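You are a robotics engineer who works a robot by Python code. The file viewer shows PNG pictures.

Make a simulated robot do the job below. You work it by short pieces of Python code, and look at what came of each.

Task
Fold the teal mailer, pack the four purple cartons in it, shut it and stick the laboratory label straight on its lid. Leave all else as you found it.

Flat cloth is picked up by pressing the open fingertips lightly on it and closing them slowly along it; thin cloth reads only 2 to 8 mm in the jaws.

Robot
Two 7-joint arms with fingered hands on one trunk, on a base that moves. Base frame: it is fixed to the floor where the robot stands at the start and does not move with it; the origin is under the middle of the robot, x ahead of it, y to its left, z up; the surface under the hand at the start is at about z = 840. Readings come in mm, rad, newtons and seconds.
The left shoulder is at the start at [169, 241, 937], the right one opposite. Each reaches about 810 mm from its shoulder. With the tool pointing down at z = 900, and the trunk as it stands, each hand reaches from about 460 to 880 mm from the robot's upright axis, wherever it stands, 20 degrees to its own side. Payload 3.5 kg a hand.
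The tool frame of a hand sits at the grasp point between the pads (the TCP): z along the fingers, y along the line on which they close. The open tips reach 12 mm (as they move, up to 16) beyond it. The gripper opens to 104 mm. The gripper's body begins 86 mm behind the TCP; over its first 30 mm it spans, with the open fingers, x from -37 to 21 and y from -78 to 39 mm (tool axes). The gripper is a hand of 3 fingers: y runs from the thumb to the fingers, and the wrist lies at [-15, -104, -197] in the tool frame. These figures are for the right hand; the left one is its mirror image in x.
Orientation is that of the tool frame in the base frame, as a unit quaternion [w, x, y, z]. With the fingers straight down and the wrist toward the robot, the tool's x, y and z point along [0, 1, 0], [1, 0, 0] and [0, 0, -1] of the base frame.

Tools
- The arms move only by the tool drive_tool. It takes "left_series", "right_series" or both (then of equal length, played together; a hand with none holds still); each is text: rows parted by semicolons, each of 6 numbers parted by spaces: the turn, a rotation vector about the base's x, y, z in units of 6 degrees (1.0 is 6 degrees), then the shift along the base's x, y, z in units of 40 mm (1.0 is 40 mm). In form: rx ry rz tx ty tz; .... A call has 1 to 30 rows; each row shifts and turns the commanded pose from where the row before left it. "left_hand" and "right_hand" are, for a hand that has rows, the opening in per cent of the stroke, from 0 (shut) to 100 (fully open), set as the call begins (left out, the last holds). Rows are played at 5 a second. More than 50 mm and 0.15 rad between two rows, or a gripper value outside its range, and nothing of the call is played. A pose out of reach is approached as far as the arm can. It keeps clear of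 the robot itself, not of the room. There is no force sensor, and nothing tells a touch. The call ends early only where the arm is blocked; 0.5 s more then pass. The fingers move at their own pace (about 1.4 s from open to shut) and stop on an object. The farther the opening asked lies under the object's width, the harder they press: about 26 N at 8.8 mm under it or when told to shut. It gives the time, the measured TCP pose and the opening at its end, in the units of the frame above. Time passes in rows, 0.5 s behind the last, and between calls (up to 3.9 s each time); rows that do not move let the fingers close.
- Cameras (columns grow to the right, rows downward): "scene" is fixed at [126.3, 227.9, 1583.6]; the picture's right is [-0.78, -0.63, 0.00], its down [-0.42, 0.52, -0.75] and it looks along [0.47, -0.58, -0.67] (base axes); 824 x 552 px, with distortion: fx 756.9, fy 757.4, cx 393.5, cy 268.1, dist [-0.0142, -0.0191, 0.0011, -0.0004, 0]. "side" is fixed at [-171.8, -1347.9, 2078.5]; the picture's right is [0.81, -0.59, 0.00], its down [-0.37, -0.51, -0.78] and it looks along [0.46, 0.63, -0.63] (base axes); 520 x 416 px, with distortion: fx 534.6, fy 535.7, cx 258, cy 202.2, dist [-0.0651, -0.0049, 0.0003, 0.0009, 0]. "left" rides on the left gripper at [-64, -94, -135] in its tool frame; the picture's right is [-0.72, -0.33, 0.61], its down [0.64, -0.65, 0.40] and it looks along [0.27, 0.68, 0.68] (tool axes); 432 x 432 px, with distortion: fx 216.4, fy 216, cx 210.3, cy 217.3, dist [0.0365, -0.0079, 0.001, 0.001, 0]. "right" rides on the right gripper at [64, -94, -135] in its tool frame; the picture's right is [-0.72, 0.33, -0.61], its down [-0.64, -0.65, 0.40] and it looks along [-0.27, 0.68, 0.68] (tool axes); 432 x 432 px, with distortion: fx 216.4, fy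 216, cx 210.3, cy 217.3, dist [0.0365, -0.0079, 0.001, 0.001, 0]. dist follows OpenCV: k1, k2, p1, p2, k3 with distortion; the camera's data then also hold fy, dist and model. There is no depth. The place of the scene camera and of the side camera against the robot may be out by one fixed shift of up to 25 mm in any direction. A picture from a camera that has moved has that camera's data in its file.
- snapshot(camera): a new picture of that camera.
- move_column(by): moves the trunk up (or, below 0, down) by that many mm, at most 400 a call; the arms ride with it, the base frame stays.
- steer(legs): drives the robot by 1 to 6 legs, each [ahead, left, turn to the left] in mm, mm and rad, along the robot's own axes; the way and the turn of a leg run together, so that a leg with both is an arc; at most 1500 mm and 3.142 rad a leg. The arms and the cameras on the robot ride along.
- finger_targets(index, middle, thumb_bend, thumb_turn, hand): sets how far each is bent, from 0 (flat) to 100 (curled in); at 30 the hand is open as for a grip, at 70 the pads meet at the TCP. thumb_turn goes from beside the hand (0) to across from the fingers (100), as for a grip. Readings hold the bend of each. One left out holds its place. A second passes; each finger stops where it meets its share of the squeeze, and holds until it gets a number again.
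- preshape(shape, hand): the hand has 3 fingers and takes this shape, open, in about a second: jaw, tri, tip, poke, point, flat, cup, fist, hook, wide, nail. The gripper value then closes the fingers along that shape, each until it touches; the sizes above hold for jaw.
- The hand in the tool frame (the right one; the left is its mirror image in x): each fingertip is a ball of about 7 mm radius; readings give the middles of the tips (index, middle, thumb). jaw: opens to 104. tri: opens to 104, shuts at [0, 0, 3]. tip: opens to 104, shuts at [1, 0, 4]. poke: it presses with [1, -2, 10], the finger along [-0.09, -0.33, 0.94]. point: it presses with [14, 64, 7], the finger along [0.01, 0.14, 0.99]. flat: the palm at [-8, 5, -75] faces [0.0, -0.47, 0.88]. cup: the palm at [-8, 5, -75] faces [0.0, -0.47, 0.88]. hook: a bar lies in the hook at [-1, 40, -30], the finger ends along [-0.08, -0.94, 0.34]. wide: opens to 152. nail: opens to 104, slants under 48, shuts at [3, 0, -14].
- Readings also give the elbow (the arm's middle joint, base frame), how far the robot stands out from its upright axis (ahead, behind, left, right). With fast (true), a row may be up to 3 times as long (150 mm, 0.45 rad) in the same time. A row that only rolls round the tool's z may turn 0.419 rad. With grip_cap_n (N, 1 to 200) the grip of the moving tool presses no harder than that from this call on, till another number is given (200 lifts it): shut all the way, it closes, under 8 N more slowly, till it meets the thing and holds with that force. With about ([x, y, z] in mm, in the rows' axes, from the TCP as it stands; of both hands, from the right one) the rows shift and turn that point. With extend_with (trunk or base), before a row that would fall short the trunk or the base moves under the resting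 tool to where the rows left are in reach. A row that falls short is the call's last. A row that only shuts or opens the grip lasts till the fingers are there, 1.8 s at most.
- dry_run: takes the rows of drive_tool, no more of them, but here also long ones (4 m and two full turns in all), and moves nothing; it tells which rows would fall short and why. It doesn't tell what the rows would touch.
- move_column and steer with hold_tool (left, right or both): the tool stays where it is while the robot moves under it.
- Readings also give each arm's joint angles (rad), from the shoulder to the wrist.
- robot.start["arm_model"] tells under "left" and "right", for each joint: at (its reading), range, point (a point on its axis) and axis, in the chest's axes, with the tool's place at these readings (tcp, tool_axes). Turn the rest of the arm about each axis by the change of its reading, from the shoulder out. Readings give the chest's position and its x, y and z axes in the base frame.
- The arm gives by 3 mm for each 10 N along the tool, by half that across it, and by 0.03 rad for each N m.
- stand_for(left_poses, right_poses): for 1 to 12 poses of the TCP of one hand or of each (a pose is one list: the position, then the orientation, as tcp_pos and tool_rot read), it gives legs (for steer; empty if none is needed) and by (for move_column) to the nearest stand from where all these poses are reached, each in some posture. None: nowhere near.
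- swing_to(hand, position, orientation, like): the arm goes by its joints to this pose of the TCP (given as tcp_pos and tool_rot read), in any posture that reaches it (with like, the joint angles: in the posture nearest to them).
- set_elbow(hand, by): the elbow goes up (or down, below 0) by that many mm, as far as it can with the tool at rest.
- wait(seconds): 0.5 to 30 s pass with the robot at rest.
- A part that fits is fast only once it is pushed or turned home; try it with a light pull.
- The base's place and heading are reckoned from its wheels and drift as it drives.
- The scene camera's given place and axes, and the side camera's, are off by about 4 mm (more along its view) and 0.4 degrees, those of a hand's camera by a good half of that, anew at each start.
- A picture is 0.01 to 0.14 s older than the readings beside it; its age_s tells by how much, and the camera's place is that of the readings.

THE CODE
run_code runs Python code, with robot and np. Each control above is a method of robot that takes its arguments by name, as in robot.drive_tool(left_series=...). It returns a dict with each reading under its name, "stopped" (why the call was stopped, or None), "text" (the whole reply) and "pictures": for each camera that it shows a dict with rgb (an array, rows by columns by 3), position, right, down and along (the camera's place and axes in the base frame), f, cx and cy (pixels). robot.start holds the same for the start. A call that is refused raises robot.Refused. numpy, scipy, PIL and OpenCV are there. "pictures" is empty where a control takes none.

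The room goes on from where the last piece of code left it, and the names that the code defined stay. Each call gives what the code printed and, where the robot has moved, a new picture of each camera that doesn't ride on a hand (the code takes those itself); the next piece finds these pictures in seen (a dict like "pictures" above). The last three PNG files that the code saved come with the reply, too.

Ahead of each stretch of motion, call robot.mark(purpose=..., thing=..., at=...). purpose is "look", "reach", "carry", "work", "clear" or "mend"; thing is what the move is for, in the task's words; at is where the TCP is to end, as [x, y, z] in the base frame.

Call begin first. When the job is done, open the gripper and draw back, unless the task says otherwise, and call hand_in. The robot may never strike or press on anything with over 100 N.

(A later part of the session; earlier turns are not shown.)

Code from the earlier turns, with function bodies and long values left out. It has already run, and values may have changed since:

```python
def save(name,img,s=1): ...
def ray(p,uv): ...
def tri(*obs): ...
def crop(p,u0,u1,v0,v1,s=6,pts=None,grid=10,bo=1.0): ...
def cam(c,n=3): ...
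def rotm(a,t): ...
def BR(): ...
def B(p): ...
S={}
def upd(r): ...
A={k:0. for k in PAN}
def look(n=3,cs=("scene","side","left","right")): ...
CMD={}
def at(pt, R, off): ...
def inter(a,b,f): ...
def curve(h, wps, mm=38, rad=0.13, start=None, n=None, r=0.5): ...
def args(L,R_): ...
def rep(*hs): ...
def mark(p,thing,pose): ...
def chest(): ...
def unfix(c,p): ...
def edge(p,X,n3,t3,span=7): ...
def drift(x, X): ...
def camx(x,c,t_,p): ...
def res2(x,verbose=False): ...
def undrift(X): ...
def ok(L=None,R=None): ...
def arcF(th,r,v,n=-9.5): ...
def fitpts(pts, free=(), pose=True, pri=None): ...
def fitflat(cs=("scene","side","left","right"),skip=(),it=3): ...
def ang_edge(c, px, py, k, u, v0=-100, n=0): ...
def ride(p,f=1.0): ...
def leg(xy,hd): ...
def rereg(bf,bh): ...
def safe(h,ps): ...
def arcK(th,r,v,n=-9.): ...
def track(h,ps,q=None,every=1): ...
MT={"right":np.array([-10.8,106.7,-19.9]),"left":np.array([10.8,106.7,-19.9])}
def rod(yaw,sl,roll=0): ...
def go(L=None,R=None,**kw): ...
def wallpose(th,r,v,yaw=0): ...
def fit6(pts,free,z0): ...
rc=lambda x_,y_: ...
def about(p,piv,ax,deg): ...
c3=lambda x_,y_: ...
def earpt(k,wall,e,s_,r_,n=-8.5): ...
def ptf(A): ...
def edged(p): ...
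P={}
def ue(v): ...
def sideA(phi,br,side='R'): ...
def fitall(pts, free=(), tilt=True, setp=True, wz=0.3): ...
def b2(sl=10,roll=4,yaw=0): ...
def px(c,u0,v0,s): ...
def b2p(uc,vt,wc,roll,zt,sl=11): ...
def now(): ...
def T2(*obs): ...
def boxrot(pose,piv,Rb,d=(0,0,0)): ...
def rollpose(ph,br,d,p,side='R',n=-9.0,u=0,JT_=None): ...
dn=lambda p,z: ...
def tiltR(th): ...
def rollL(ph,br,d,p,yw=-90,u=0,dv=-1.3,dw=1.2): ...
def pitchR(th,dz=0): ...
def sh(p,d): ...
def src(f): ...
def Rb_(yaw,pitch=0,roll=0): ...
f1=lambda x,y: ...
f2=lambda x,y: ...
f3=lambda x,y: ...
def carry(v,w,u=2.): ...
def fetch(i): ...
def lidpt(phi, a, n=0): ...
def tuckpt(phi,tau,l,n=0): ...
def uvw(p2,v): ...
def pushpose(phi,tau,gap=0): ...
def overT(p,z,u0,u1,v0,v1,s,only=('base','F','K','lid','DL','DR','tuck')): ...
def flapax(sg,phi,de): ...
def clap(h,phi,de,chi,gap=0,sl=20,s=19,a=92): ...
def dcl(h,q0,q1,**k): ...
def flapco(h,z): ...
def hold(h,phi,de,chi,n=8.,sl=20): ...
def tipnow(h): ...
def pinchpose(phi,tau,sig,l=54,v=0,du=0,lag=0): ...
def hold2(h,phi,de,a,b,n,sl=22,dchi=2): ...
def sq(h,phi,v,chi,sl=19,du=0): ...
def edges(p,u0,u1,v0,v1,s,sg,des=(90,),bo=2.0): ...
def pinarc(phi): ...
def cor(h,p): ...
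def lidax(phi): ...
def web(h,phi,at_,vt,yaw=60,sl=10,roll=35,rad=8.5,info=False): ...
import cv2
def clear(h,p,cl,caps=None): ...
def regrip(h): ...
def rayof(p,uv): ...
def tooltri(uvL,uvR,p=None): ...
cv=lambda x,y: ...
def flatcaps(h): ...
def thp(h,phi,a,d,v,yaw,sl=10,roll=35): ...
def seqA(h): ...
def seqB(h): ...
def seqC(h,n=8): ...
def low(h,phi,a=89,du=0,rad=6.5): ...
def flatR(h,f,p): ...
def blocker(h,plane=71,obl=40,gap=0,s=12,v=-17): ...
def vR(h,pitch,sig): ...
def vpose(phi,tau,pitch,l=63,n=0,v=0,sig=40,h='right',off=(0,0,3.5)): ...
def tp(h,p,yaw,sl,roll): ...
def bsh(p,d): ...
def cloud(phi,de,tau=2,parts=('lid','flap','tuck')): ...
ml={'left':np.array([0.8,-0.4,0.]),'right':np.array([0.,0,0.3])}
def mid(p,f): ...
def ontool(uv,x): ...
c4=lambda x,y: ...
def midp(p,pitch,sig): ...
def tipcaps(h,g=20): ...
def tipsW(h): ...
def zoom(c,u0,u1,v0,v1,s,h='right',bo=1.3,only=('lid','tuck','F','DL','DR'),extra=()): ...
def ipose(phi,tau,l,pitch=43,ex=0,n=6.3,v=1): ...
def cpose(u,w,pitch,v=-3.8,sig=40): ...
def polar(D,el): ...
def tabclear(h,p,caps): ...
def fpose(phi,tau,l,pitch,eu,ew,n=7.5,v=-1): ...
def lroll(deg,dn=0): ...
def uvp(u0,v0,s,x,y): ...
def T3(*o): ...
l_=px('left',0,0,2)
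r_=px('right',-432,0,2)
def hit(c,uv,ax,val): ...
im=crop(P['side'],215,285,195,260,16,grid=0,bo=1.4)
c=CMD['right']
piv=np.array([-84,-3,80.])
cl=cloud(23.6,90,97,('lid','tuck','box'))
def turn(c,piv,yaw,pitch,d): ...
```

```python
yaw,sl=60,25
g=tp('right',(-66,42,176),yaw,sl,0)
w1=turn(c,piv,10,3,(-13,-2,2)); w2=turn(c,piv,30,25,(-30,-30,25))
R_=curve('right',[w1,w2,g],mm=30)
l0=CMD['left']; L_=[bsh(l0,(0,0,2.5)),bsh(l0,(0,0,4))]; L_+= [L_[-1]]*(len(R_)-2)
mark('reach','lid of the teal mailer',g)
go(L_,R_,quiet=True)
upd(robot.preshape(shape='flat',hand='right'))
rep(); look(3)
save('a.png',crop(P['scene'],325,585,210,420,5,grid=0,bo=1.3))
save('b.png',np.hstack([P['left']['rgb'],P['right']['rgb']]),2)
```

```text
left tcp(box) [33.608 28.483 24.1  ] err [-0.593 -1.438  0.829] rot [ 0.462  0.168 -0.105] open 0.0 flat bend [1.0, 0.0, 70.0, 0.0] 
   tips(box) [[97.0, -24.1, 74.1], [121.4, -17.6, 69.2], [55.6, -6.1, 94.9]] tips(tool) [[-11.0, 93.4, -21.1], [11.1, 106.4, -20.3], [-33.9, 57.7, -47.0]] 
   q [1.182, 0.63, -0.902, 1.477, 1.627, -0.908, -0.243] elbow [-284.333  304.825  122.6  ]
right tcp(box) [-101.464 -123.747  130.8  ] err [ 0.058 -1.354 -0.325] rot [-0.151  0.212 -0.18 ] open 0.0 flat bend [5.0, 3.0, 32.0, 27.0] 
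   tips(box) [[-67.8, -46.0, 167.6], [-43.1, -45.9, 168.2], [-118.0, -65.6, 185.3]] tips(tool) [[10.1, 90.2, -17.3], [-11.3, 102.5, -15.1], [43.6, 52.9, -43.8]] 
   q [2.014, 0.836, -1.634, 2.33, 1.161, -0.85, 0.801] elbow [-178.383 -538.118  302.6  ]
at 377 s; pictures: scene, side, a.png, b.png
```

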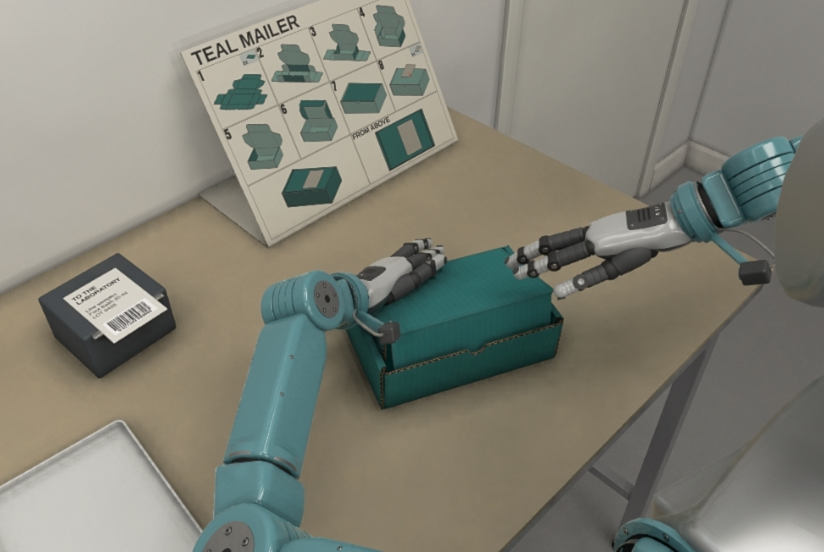

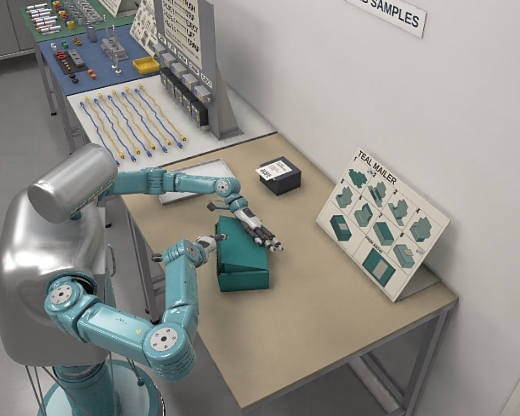

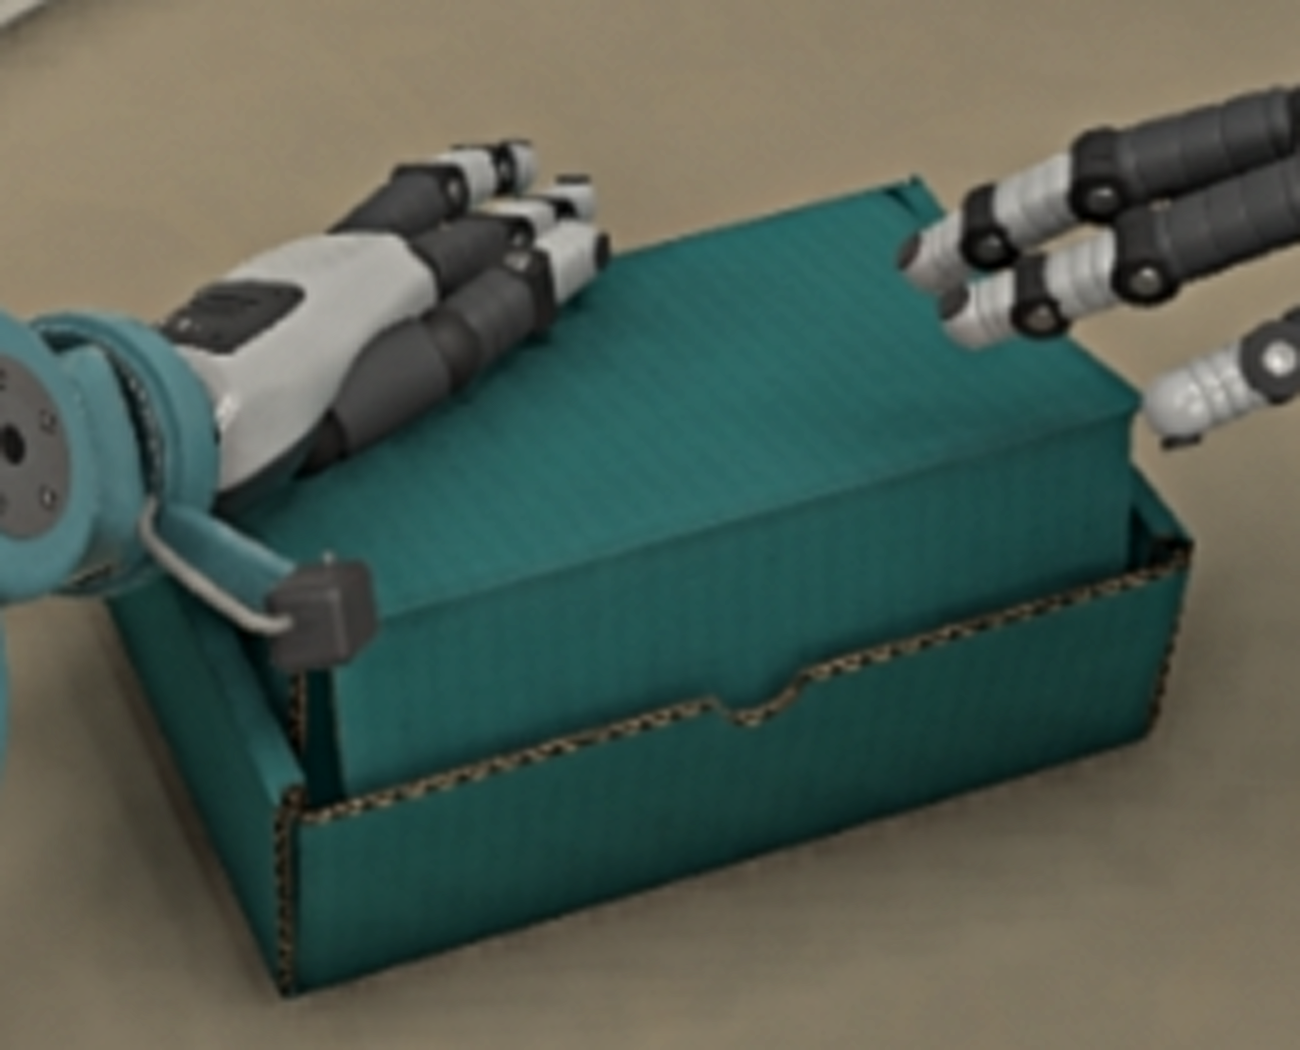

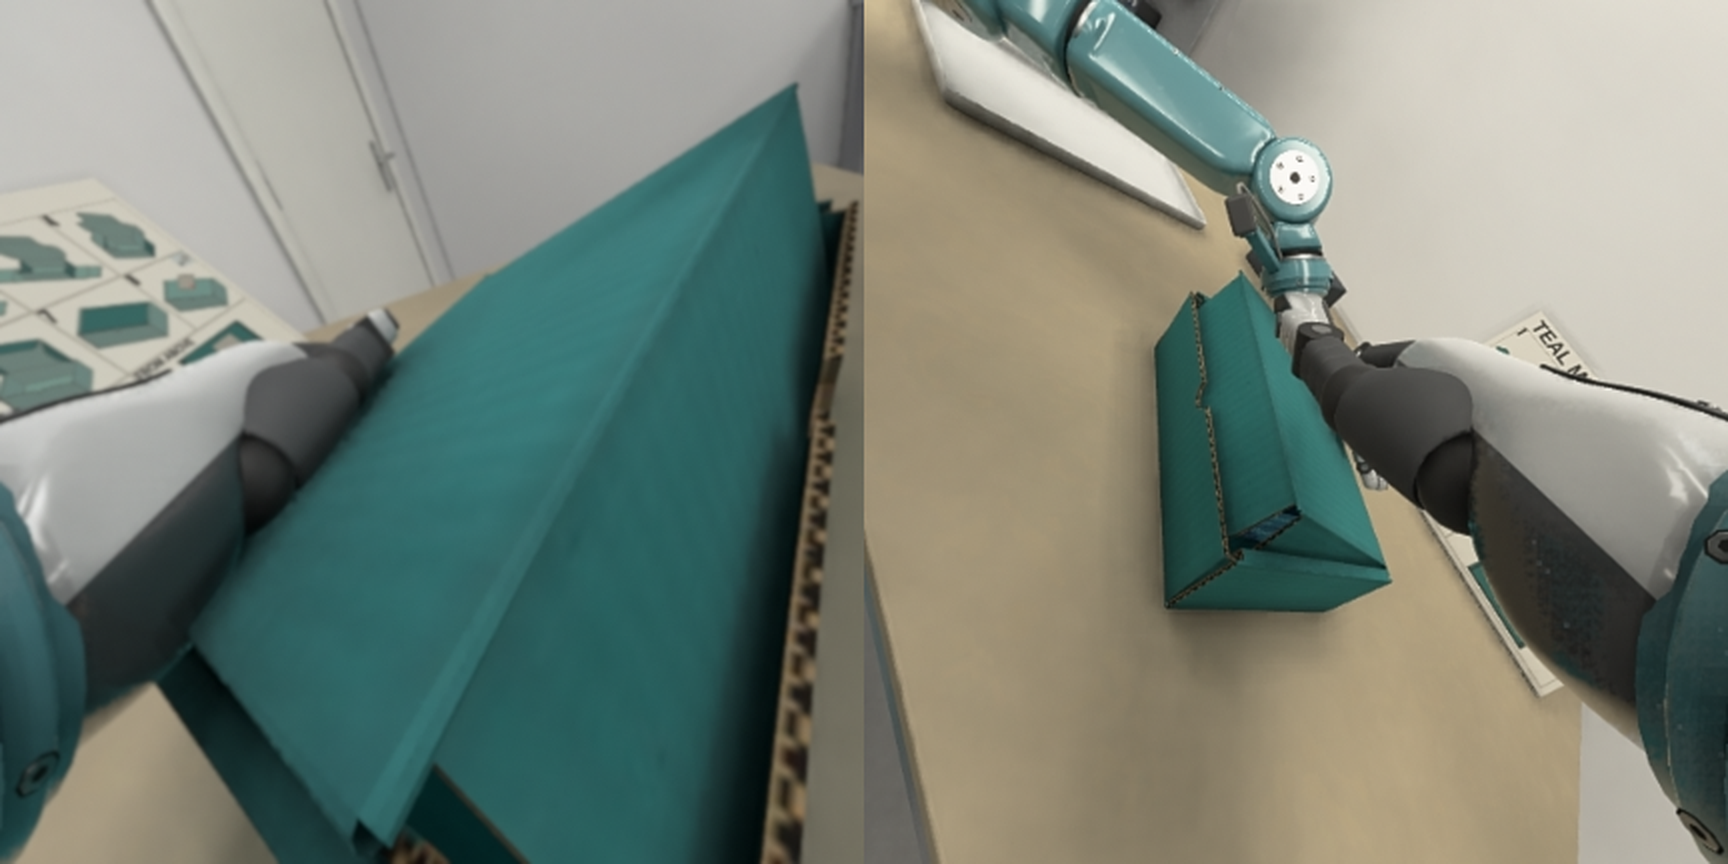

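```python
s_=px('scene',325,210,5)
pts=[s_('F',-143,114,0,300,820),s_('F',-143,-114,0,1185,560),s_('lid',284,-106,-1.5,1142,400),s_('OR',73,-189,-1.5,917,176),s_('OL',-73,117.5,-1.5,285,997),s_('F',-143,12,0,715,703),s_('F',-143,-12,0,803,676),s_('F',-72,-114,-1.5,1148,737),
 l_('lid',284,106,-1.5,390,848),l_('lid',284,-106,-1.5,797,84),l_('F',-143,-114,0,855,202),
 r_('lid',284,106,-1.5,1241,271),r_('lid',284,-106,-1.5,1296,510),r_('OR',-73,-117.5,-1.5,1167,608),r_('OR',73,-117.5,-1.5,1330,610),r_('F',-72,114,-1.5,1154,348)]
z=fitall(pts,free=('lid','F'),tilt=True)
print('phi',180-A['K']-A['lid'])
save('a.png',crop(P['scene'],30,190,245,385,8,grid=10,bo=1.2))
save('b.png',crop(P['side'],245,310,148,203,18,grid=5,bo=1.2))
save('c.png',crop(P['scene'],185,470,0,250,5,grid=0,bo=1.3))
```

```text
d [-0.1  3.9  0.3] yaw/pitch/roll [0.4 0.2 0. ] {'lid': 72.2, 'F': 83.1}
res [('scOL', [-3.2, 0.4]), ('scF', [-1.5, -0.2]), ('scF', [-3.8, 0.3]), ('rilid', [2.4, 0.7]), ('riOR', [-2.9, 1.7])]
{'O': array([ 485.993, -341.778,  840.   ]), 'ang': np.float64(-0.5385401051462181)}
phi 16.330776172850364
at 377 s; pictures: a.png, b.png, c.png
```

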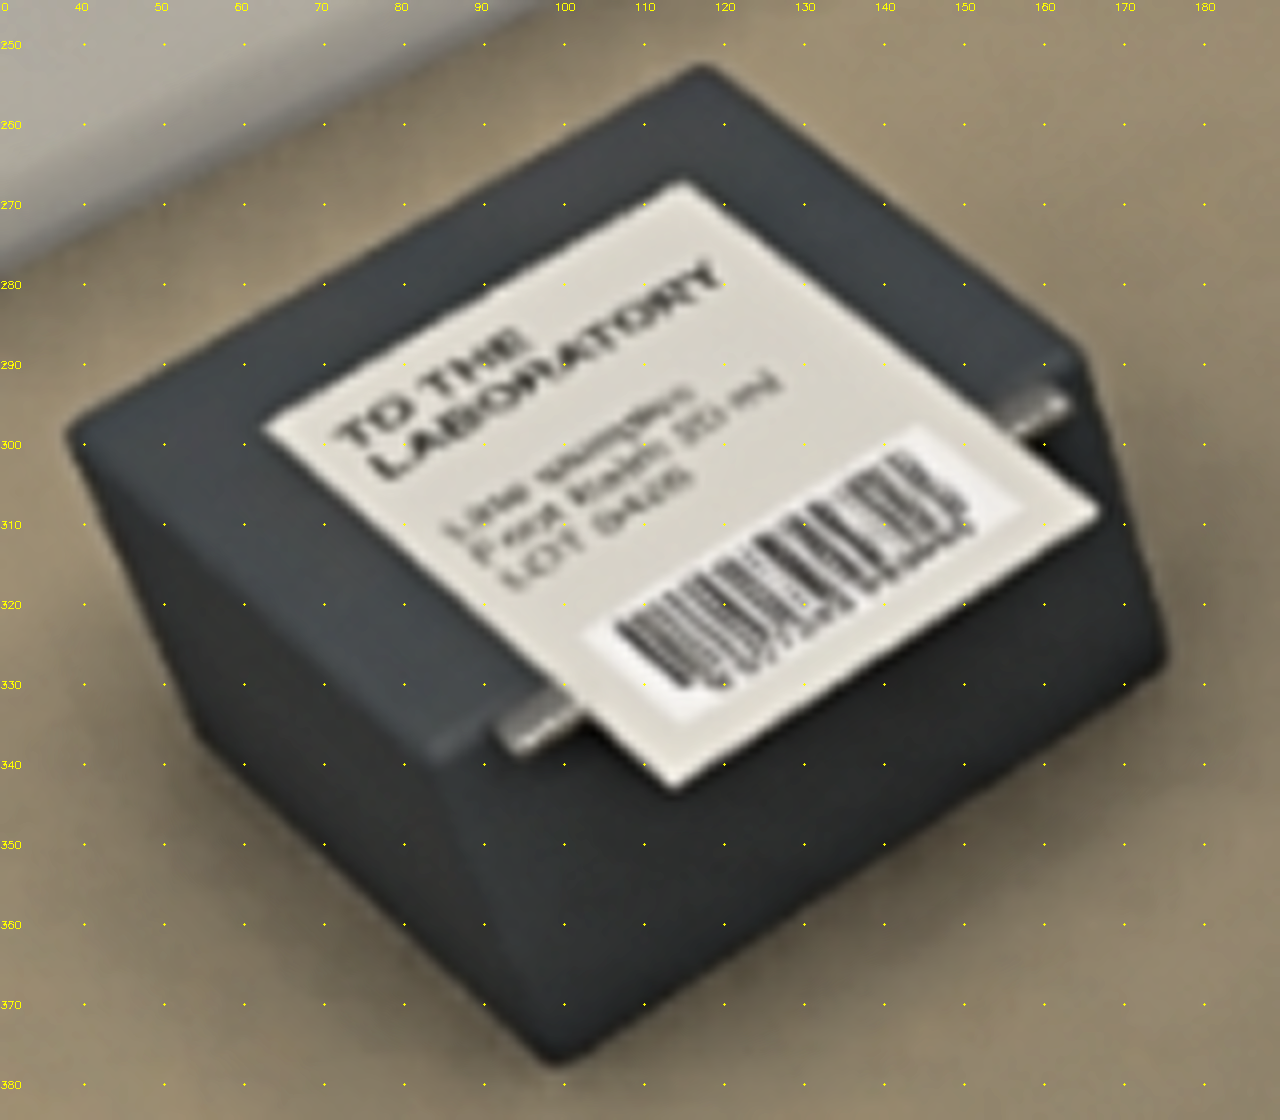

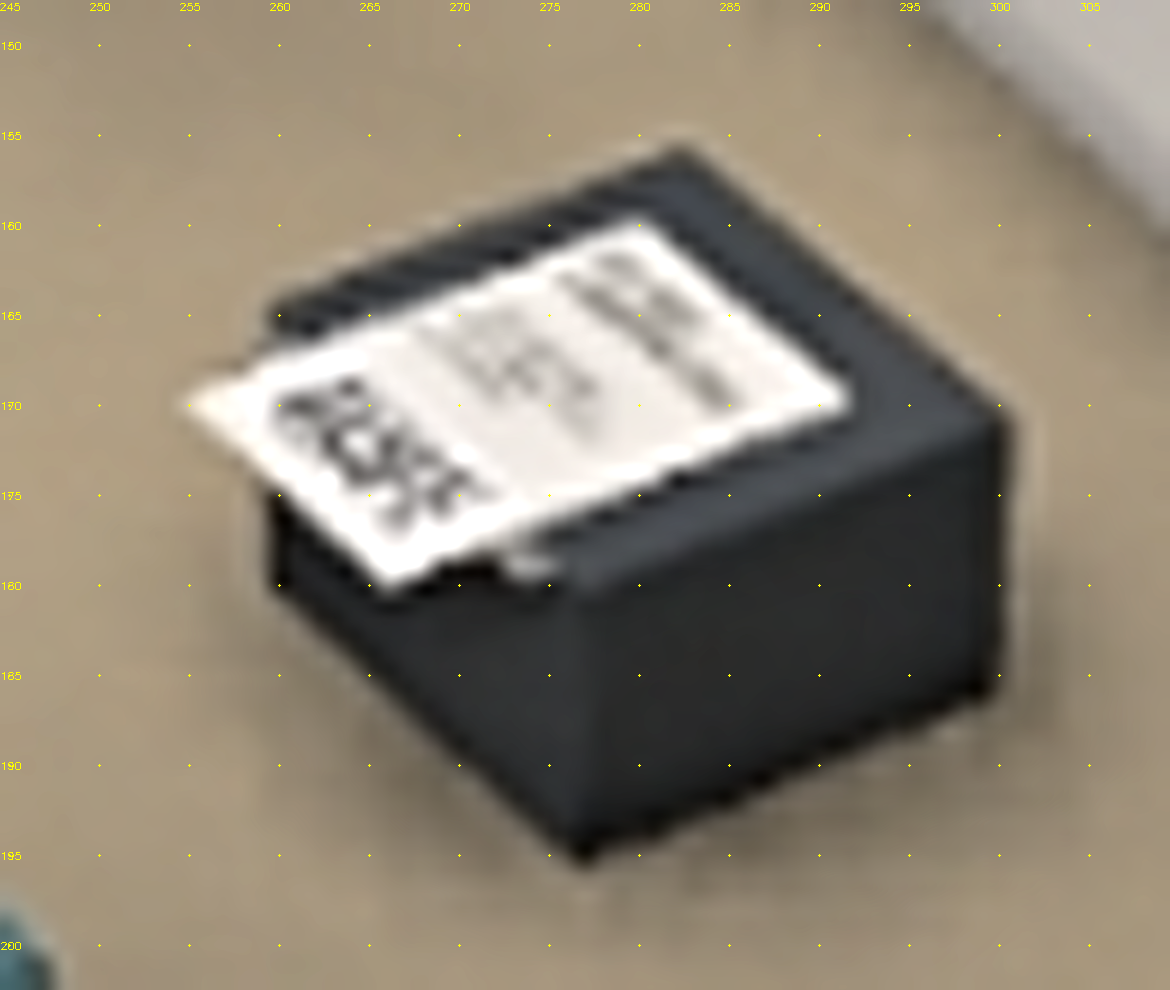

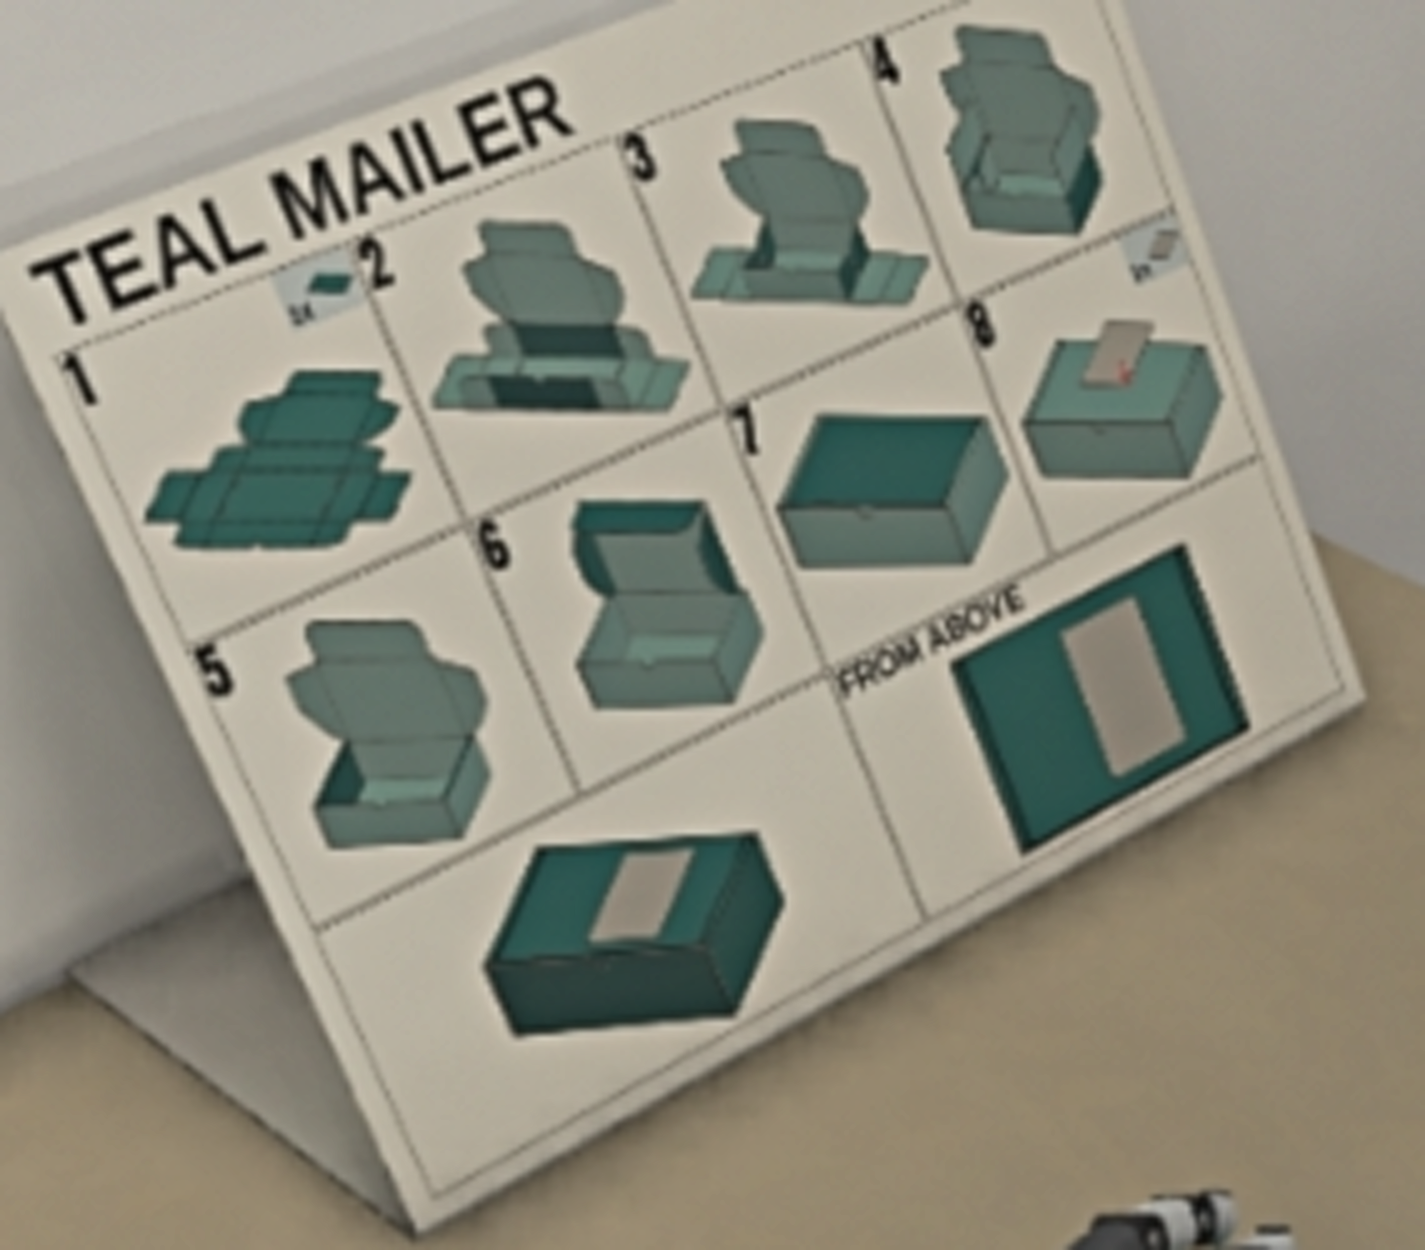

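```python
PSc=cam('scene',8)
def U(x,y): return uvp(185,0,5,x,y)
src=np.float32([U(952,662),U(1184,546),U(1248,728),U(1024,852)])
dst=np.float32([[100,100],[100+4*240,100],[100+4*240,100+4*148],[100,100+4*148]])
Hm=cv2.getPerspectiveTransform(src,dst)
save('a.png',cv2.warpPerspective(PSc['rgb'],Hm,(1160,800),flags=cv2.INTER_CUBIC))
lab=np.float32([[U(1060,630),U(1135,596),U(1187,740),U(1115,777)]])
print((cv2.perspectiveTransform(lab,Hm)[0]-[580,396])/4)
sc=[(61.8,298),(114.5,266.6),(167.3,308.3),(113.6,343.6)]; sd=[(279.8,159.4),(292,169.7),(266,180.3),(254.3,169.8)]
LC=[]
for a,b in zip(sc,sd):
    X,e=tri((P['scene'],a),(P['side'],b)); LC.append(X); print(X.round(1),np.round(e,1))
LC=np.array(LC); print([np.linalg.norm(LC[i]-LC[(i+1)%4]).round(1) for i in range(4)])
for a,b in [((37.5,298.5),(282.3,155.3)),((117.3,252),(300.7,170.3)),((165,289),(276.5,179.5)),((175.5,327),(277,195.5)),((99,378),(259.5,180))]:
    X,e=tri((P['scene'],a),(P['side'],b)); print('disp',X.round(1),np.round(e,1))
save('b.png',crop(PSc,275,350,155,215,14,grid=0,bo=1.2))
```

```text
[[-18.601 -59.499]
 [ 58.795 -56.884]
 [ 59.171  59.142]
 [-17.669  57.485]]
[867.3 -47.  916.3] [0.9 0.9]
[ 864.6 -124.4  915.3] [0.1 0.1]
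[ 749.6 -118.3  913.9] [0.2 0.2]
[753.  -41.3 914. ] [0.1 0.1]
[np.float64(77.4), np.float64(115.2), np.float64(77.1), np.float64(114.5)]
disp [893.8 -28.5 914. ] [1.2 1.2]
disp [ 888.4 -145.5  914.1] [0.7 0.7]
disp [ 780.6 -138.7  914.7] [1.2 1.2]
disp [ 783.8 -140.4  841.4] [0.8 0.8]
disp [789.5 -24.  840.7] [0.1 0.1]
at 377 s; pictures: a.png, b.png
```

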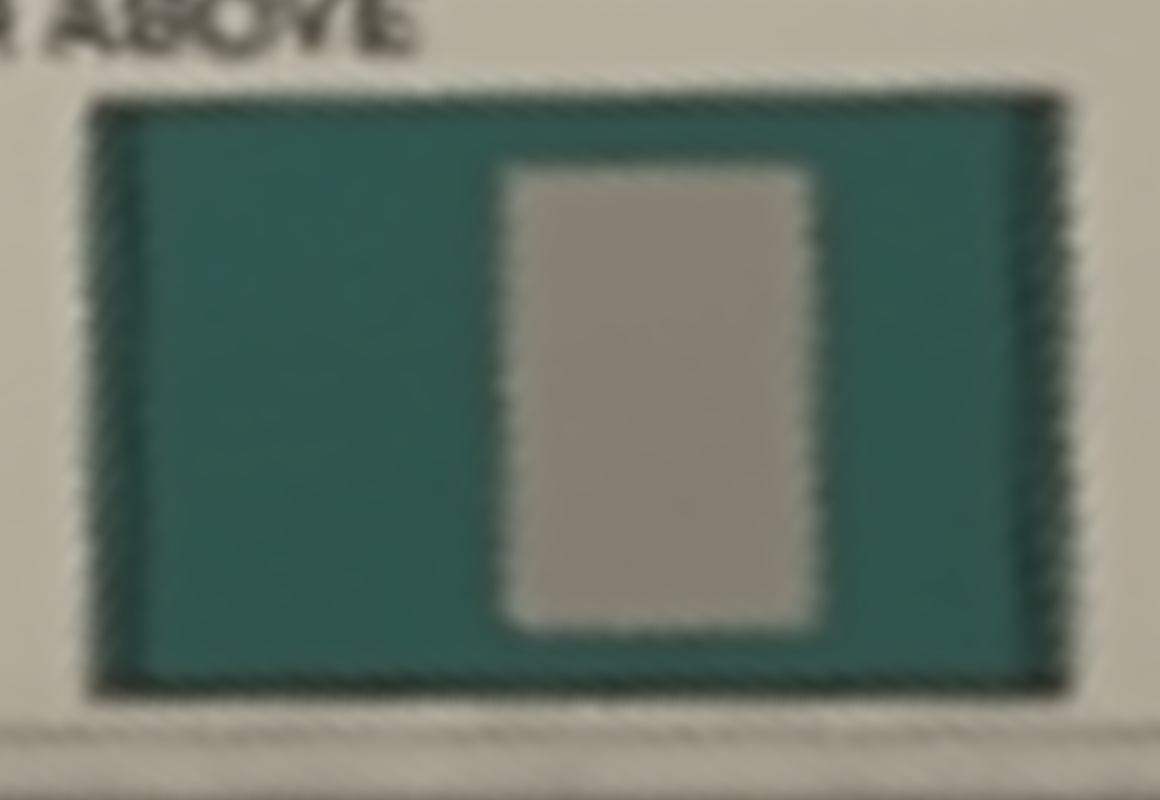

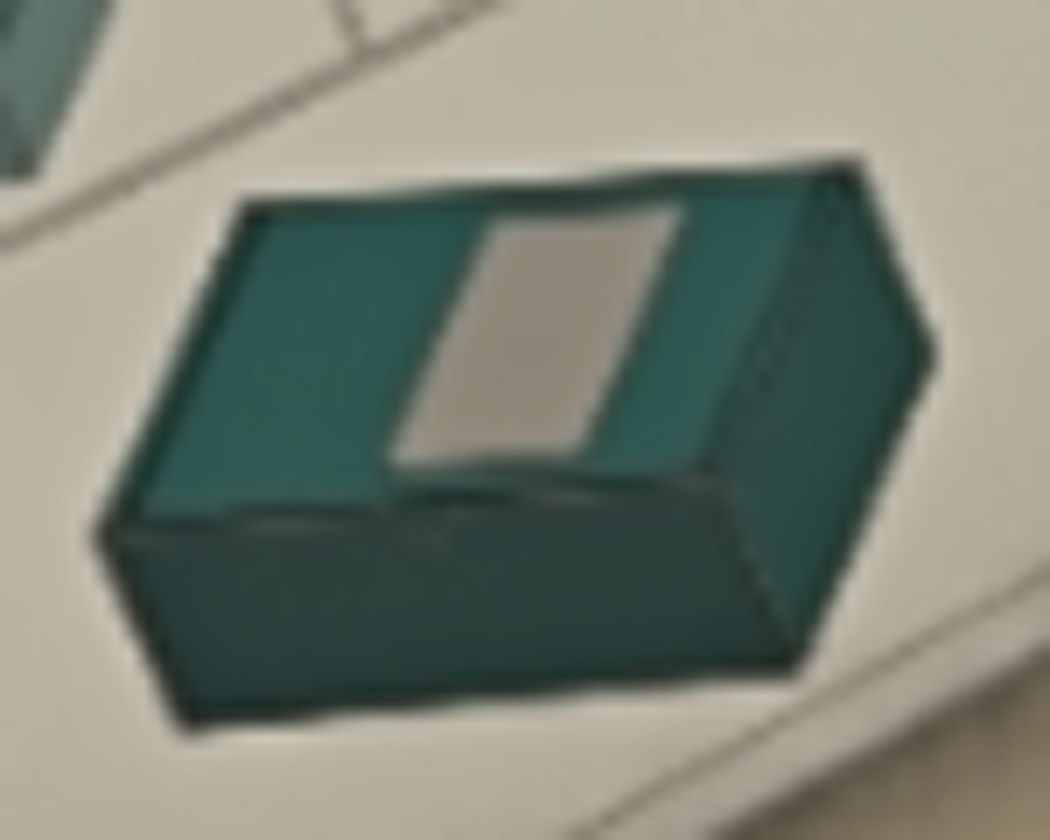

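```python
LN=(LC[2]+LC[3])/2; LF=(LC[0]+LC[1])/2; LA=np.arctan2(*(LF-LN)[1::-1]); RL=rotm([0,0,1],LA)
print(LN,np.degrees(LA))
PIT,SIG=27,15
def lpose(d,s=0,z=0,pit=None,sig=None):
    return (LN+RL@np.array([d,s,z]),RL@vR('left',PIT if pit is None else pit,SIG if sig is None else sig))
pre=lpose(-65,8,18)
l0=CMD['left']
up=bsh(l0,(6,4,42))
mid=inter(up,pre,.45); mid=(mid[0]+[0,0,48],mid[1])
Lm=curve('left',[up,mid,pre],mm=36)
def rp(phi,dn=0,a=120,v=6):
    q=lidpt(phi,a,8.5-dn); return tp('right',(q[0],v,q[1]),60,25,0)
Rm=curve('right',[rp(21),rp(17)],mm=28)+[rp(p) for p in (13.5,10,6.5,3.5,1,0)]+[rp(0,2),rp(0,3.5)]
print(len(Rm),len(Lm))
L_=[l0]*3+Lm; R_=Rm+[Rm[-1]]*(len(L_)-len(Rm))
print(len(L_),ok(L_,R_))
cl=cloud(16.3,90,97,('lid','box'))
for p in Lm: print(B(p[0]).round(),p[0].round(),(p[0]+p[1]@[15,-104,-197]).round(),(p[0]+p[1]@MT['left']).round(),(p[0]+p[1]@[-64,-94,-135]).round(),list(clear('left',p,cl).values()))
lay=at((-47,-20,92),vR('left',PIT,SIG),(0,0,0))
q=track('left',Lm+[lpose(10)],every=3); track('left',curve('left',[lpose(-20,0,70),bsh(lay,(0,0,70)),lay],start=lpose(10)),q,every=3)
```

```text
[751.284 -79.825 913.926] -2.94762037325624
11 13
16 True
[39. 33. 55.] [ 536. -333.  895.] [ 561. -158. 1031.] [ 588. -417.  942.] [ 478. -210. 1008.] ['lid 39', 'lid 41', 'lid 40', 'lid 32', 'lid 33']
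[39. 58. 75.] [ 549. -312.  915.] [ 551. -132. 1046.] [ 606. -389.  967.] [ 474. -192. 1020.] ['lid 61', 'lid 62', 'lid 59', 'lid 50', 'lid 50']
[39. 84. 88.] [ 562. -290.  928.] [ 538. -106. 1053.] [ 622. -360.  987.] [ 469. -175. 1024.] ['lid 74', 'lid 75', 'lid 68', 'lid 61', 'lid 62']
[ 38. 109.  99.] [ 575. -268.  939.] [ 525.  -84. 1055.] [ 638. -330. 1004.] [ 465. -159. 1025.] ['lid 84', 'box 88', 'lid 76', 'lid 73', 'lid 73']
[ 38. 134. 107.] [ 587. -246.  947.] [ 513.  -64. 1053.] [ 651. -299. 1018.] [ 463. -146. 1022.] ['lid 95', 'box 100', 'lid 85', 'lid 87', 'lid 80']
[ 37. 160. 112.] [ 600. -224.  952.] [ 502.  -47. 1047.] [ 664. -268. 1028.] [ 462. -134. 1016.] ['lid 108', 'box 115', 'lid 94', 'lid 100', 'lid 85']
[ 36. 185. 114.] [ 612. -201.  954.] [ 492.  -32. 1036.] [ 676. -237. 1036.] [ 462. -124. 1006.] ['lid 121', 'box 133', 'lid 104', 'lid 114', 'lid 88']
[ 36. 211. 114.] [ 625. -179.  954.] [ 483.  -20. 1022.] [ 686. -206. 1040.] [ 465. -115.  994.] ['lid 134', 'lid 151', 'lid 114', 'lid 125', 'lid 89']
[ 35. 236. 111.] [ 637. -157.  951.] [ 477.  -11. 1005.] [ 695. -175. 1041.] [ 470. -108.  979.] ['lid 148', 'lid 166', 'lid 126', 'lid 135', 'lid 91']
[ 34. 261. 107.] [ 649. -135.  947.] [473.  -3. 985.] [ 703. -144. 1041.] [ 477. -102.  963.] ['lid 163', 'box 181', 'lid 138', 'lid 146', 'box 88']
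[ 34. 287. 102.] [ 662. -113.  942.] [472.   2. 965.] [ 710. -114. 1040.] [486. -96. 947.] ['box 177', 'box 196', 'box 149', 'box 152', 'box 87']
[ 33. 312.  97.] [674. -91. 937.] [473.   6. 944.] [ 716.  -84. 1037.] [498. -91. 930.] ['box 191', 'box 211', 'box 159', 'box 157', 'box 89']
[ 32. 338.  92.] [687. -68. 932.] [477.   8. 924.] [ 721.  -55. 1034.] [512. -86. 915.] ['box 207', 'box 226', 'box 170', 'box 162', 'box 95']
0 0 0.00 mg1.01 [ 1.21  0.65 -0.86  1.5   1.62 -0.94 -0.19] el [-281.  306.  133.] wr [-30. 197. 191.]
3 0 0.00 mg0.71 [ 1.1   0.91 -0.76  1.81  1.34 -0.71  0.12] el [-343.  360.  143.] wr [-99. 242. 215.]
6 0 0.00 mg0.53 [ 0.83  1.07 -0.57  1.98  0.79 -0.51  0.58] el [-403.  384.  139.] wr [-154.  269.  196.]
9 0 0.00 mg0.50 [ 0.42  0.89 -0.17  2.01  0.18 -0.47  0.85] el [-446.  354.   73.] wr [-185.  284.  145.]
12 0 0.00 mg0.62 [ 0.3   0.49  0.11  1.89 -0.25 -0.3   0.82] el [-451.  265.   -5.] wr [-187.  296.   84.]
13 0 0.00 mg0.85 [ 0.55  0.45  0.04  1.52 -0.28 -0.14  0.81] el [-385.  262.   10.] wr [-117.  324.   66.]
0 0 0.00 mg0.85 [ 0.53  0.53  0.01  1.66 -0.23 -0.27  0.83] el [-396.  279.   17.] wr [-131.  316.  100.]
3 0 0.00 mg0.48 [ 0.42  0.56 -0.06  2.04 -0.18 -0.5   0.83] el [-423.  283.   11.] wr [-176.  247.  137.]
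6 0 0.00 mg0.24 [ 0.38  0.49 -0.2   2.27 -0.22 -0.63  0.79] el [-431.  260.   -5.] wr [-212.  171.  145.]
9 0 0.00 mg0.11 [ 0.36  0.37 -0.43  2.4  -0.34 -0.72  0.74] el [-429.  221.  -22.] wr [-243.   94.  145.]
12 0 0.00 mg0.21 [ 0.2   0.26 -0.56  2.3  -0.61 -0.51  0.83] el [-474.  180.  -39.] wr [-261.   46.   84.]
at 377 s; pictures: scene, side
```

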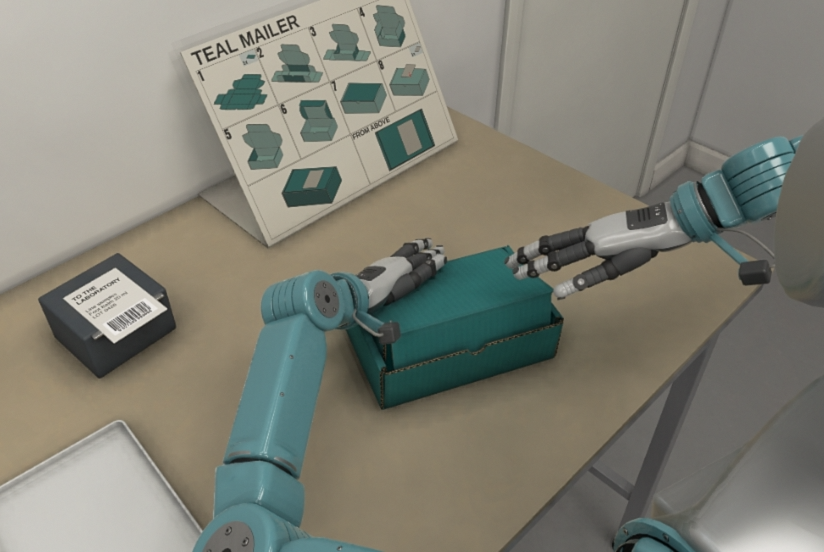

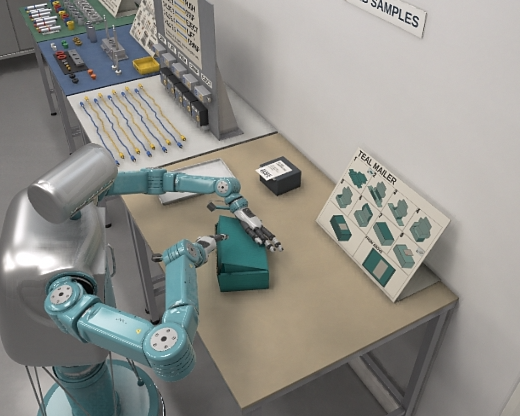

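```python
r=robot.dry_run(**args(L_,R_)); print({k:v for k,v in r.items() if k not in('pictures',)})
print(S['left_elbow'],S.keys())
```

```text
{'stopped': None, 'text': 'every row is in reach\nleft fingertips at the last pose, as now bent (base frame): [[708.0, -75.0, 1024.0], [721.0, -55.0, 1033.0], [664.0, -89.0, 1007.0]]\nright fingertips at the last pose, as now bent (base frame): [[436.0, -323.0, 908.0], [458.0, -335.0, 909.0], [383.0, -314.0, 926.0]]', 'every row is in reach': '', 'left fingertips at the last pose, as now bent (base frame)': [[708.0, -75.0, 1024.0], [721.0, -55.0, 1033.0], [664.0, -89.0, 1007.0]], 'right fingertips at the last pose, as now bent (base frame)': [[436.0, -323.0, 908.0], [458.0, -335.0, 909.0], [383.0, -314.0, 926.0]]}
[399.4, 63.0, 962.6] dict_keys(['stopped', 't', 'left_tcp_pos', 'left_tool_rot', 'left_opening', 'left_shape', 'left_bend', 'left_fingertips', 'left_joint angles', 'left_elbow', 'right_tcp_pos', 'right_tool_rot', 'right_opening', 'right_shape', 'right_bend', 'right_fingertips', 'right_joint angles', 'right_elbow', 'trunk travel left (down, up)', 'robot x, y, heading', 'stands out', 'chest position', 'chest axes', 'arm_model', "left joints allow a turn about the tool's z of", "right joints allow a turn about the tool's z of", 'stopped in row 11 (right hand)', 'right hand out of reach, approached as far as the arm can', 'taken'])
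at 377 s; pictures: scene, side
```

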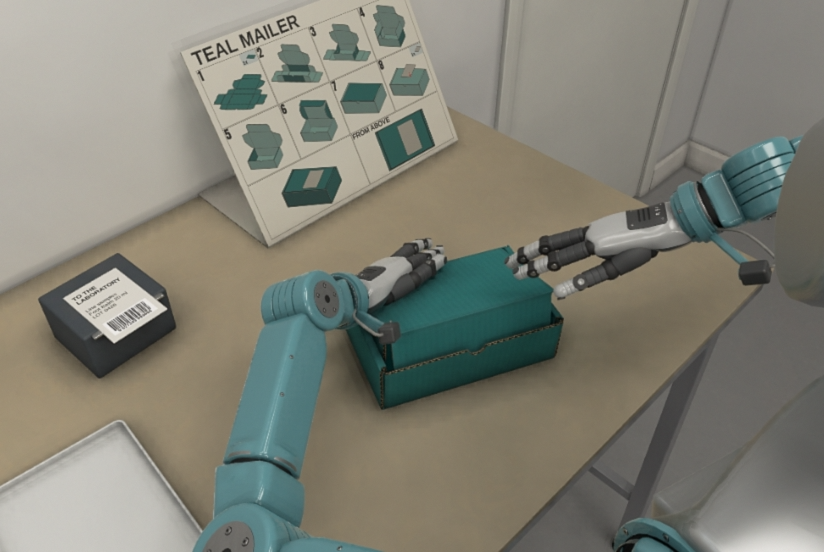

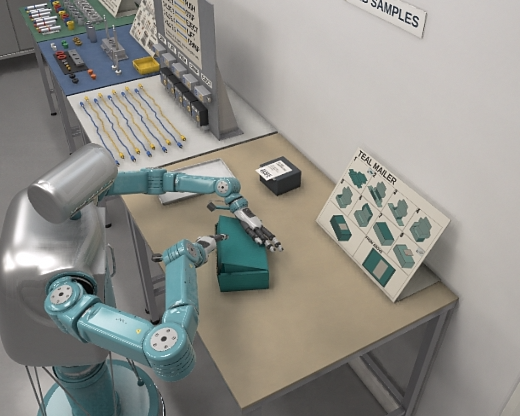

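```python
L_=[l0]*3+Lm[:8]; R_=Rm
mark('work','lid of the teal mailer',R_[-1])
go(L_,R_,quiet=True)
rep(); print(S['left_elbow'],S['trunk travel left (down, up)']); look(3)
save('a.png',crop(P['scene'],325,585,210,420,5,grid=0,bo=1.3))
save('b.png',np.hstack([P['left']['rgb'],P['right']['rgb']]),2)
```

```text
left tcp(box) [ 35.895 209.78  111.2  ] err [ 0.287 -0.792 -2.336] rot [ 0.099 -0.004 -0.056] open 0.0 flat bend [1.0, 0.0, 70.0, 0.0] 
   tips(box) [[87.6, 198.0, 191.7], [101.8, 218.6, 197.4], [38.6, 177.8, 188.9]] tips(tool) [[-11.0, 93.4, -21.1], [11.1, 106.4, -20.3], [-39.9, 57.2, -47.0]] 
   q [0.682, 1.059, -0.463, 2.002, 0.539, -0.473, 0.744] elbow [-422.945  377.253  127.9  ]
right tcp(box) [-86.684 -86.528  33.6  ] err [-1.338 -0.135  0.998] rot [-0.048  0.061 -0.277] open 0.0 flat bend [0.0, 0.0, 71.0, 0.0] 
   tips(box) [[-52.9, -4.1, 78.4], [-26.6, -6.3, 78.3], [-98.6, -28.0, 91.6]] tips(tool) [[12.4, 96.0, -23.9], [-11.4, 107.1, -21.3], [39.8, 56.4, -46.5]] 
   q [1.742, 0.681, -1.721, 2.194, 0.768, -0.785, 0.916] elbow [-154.375 -497.518  238.9  ]
[316.4, 199.0, 967.9] [-197.0, 557.0]
at 380 s; pictures: scene, side, a.png, b.png
```

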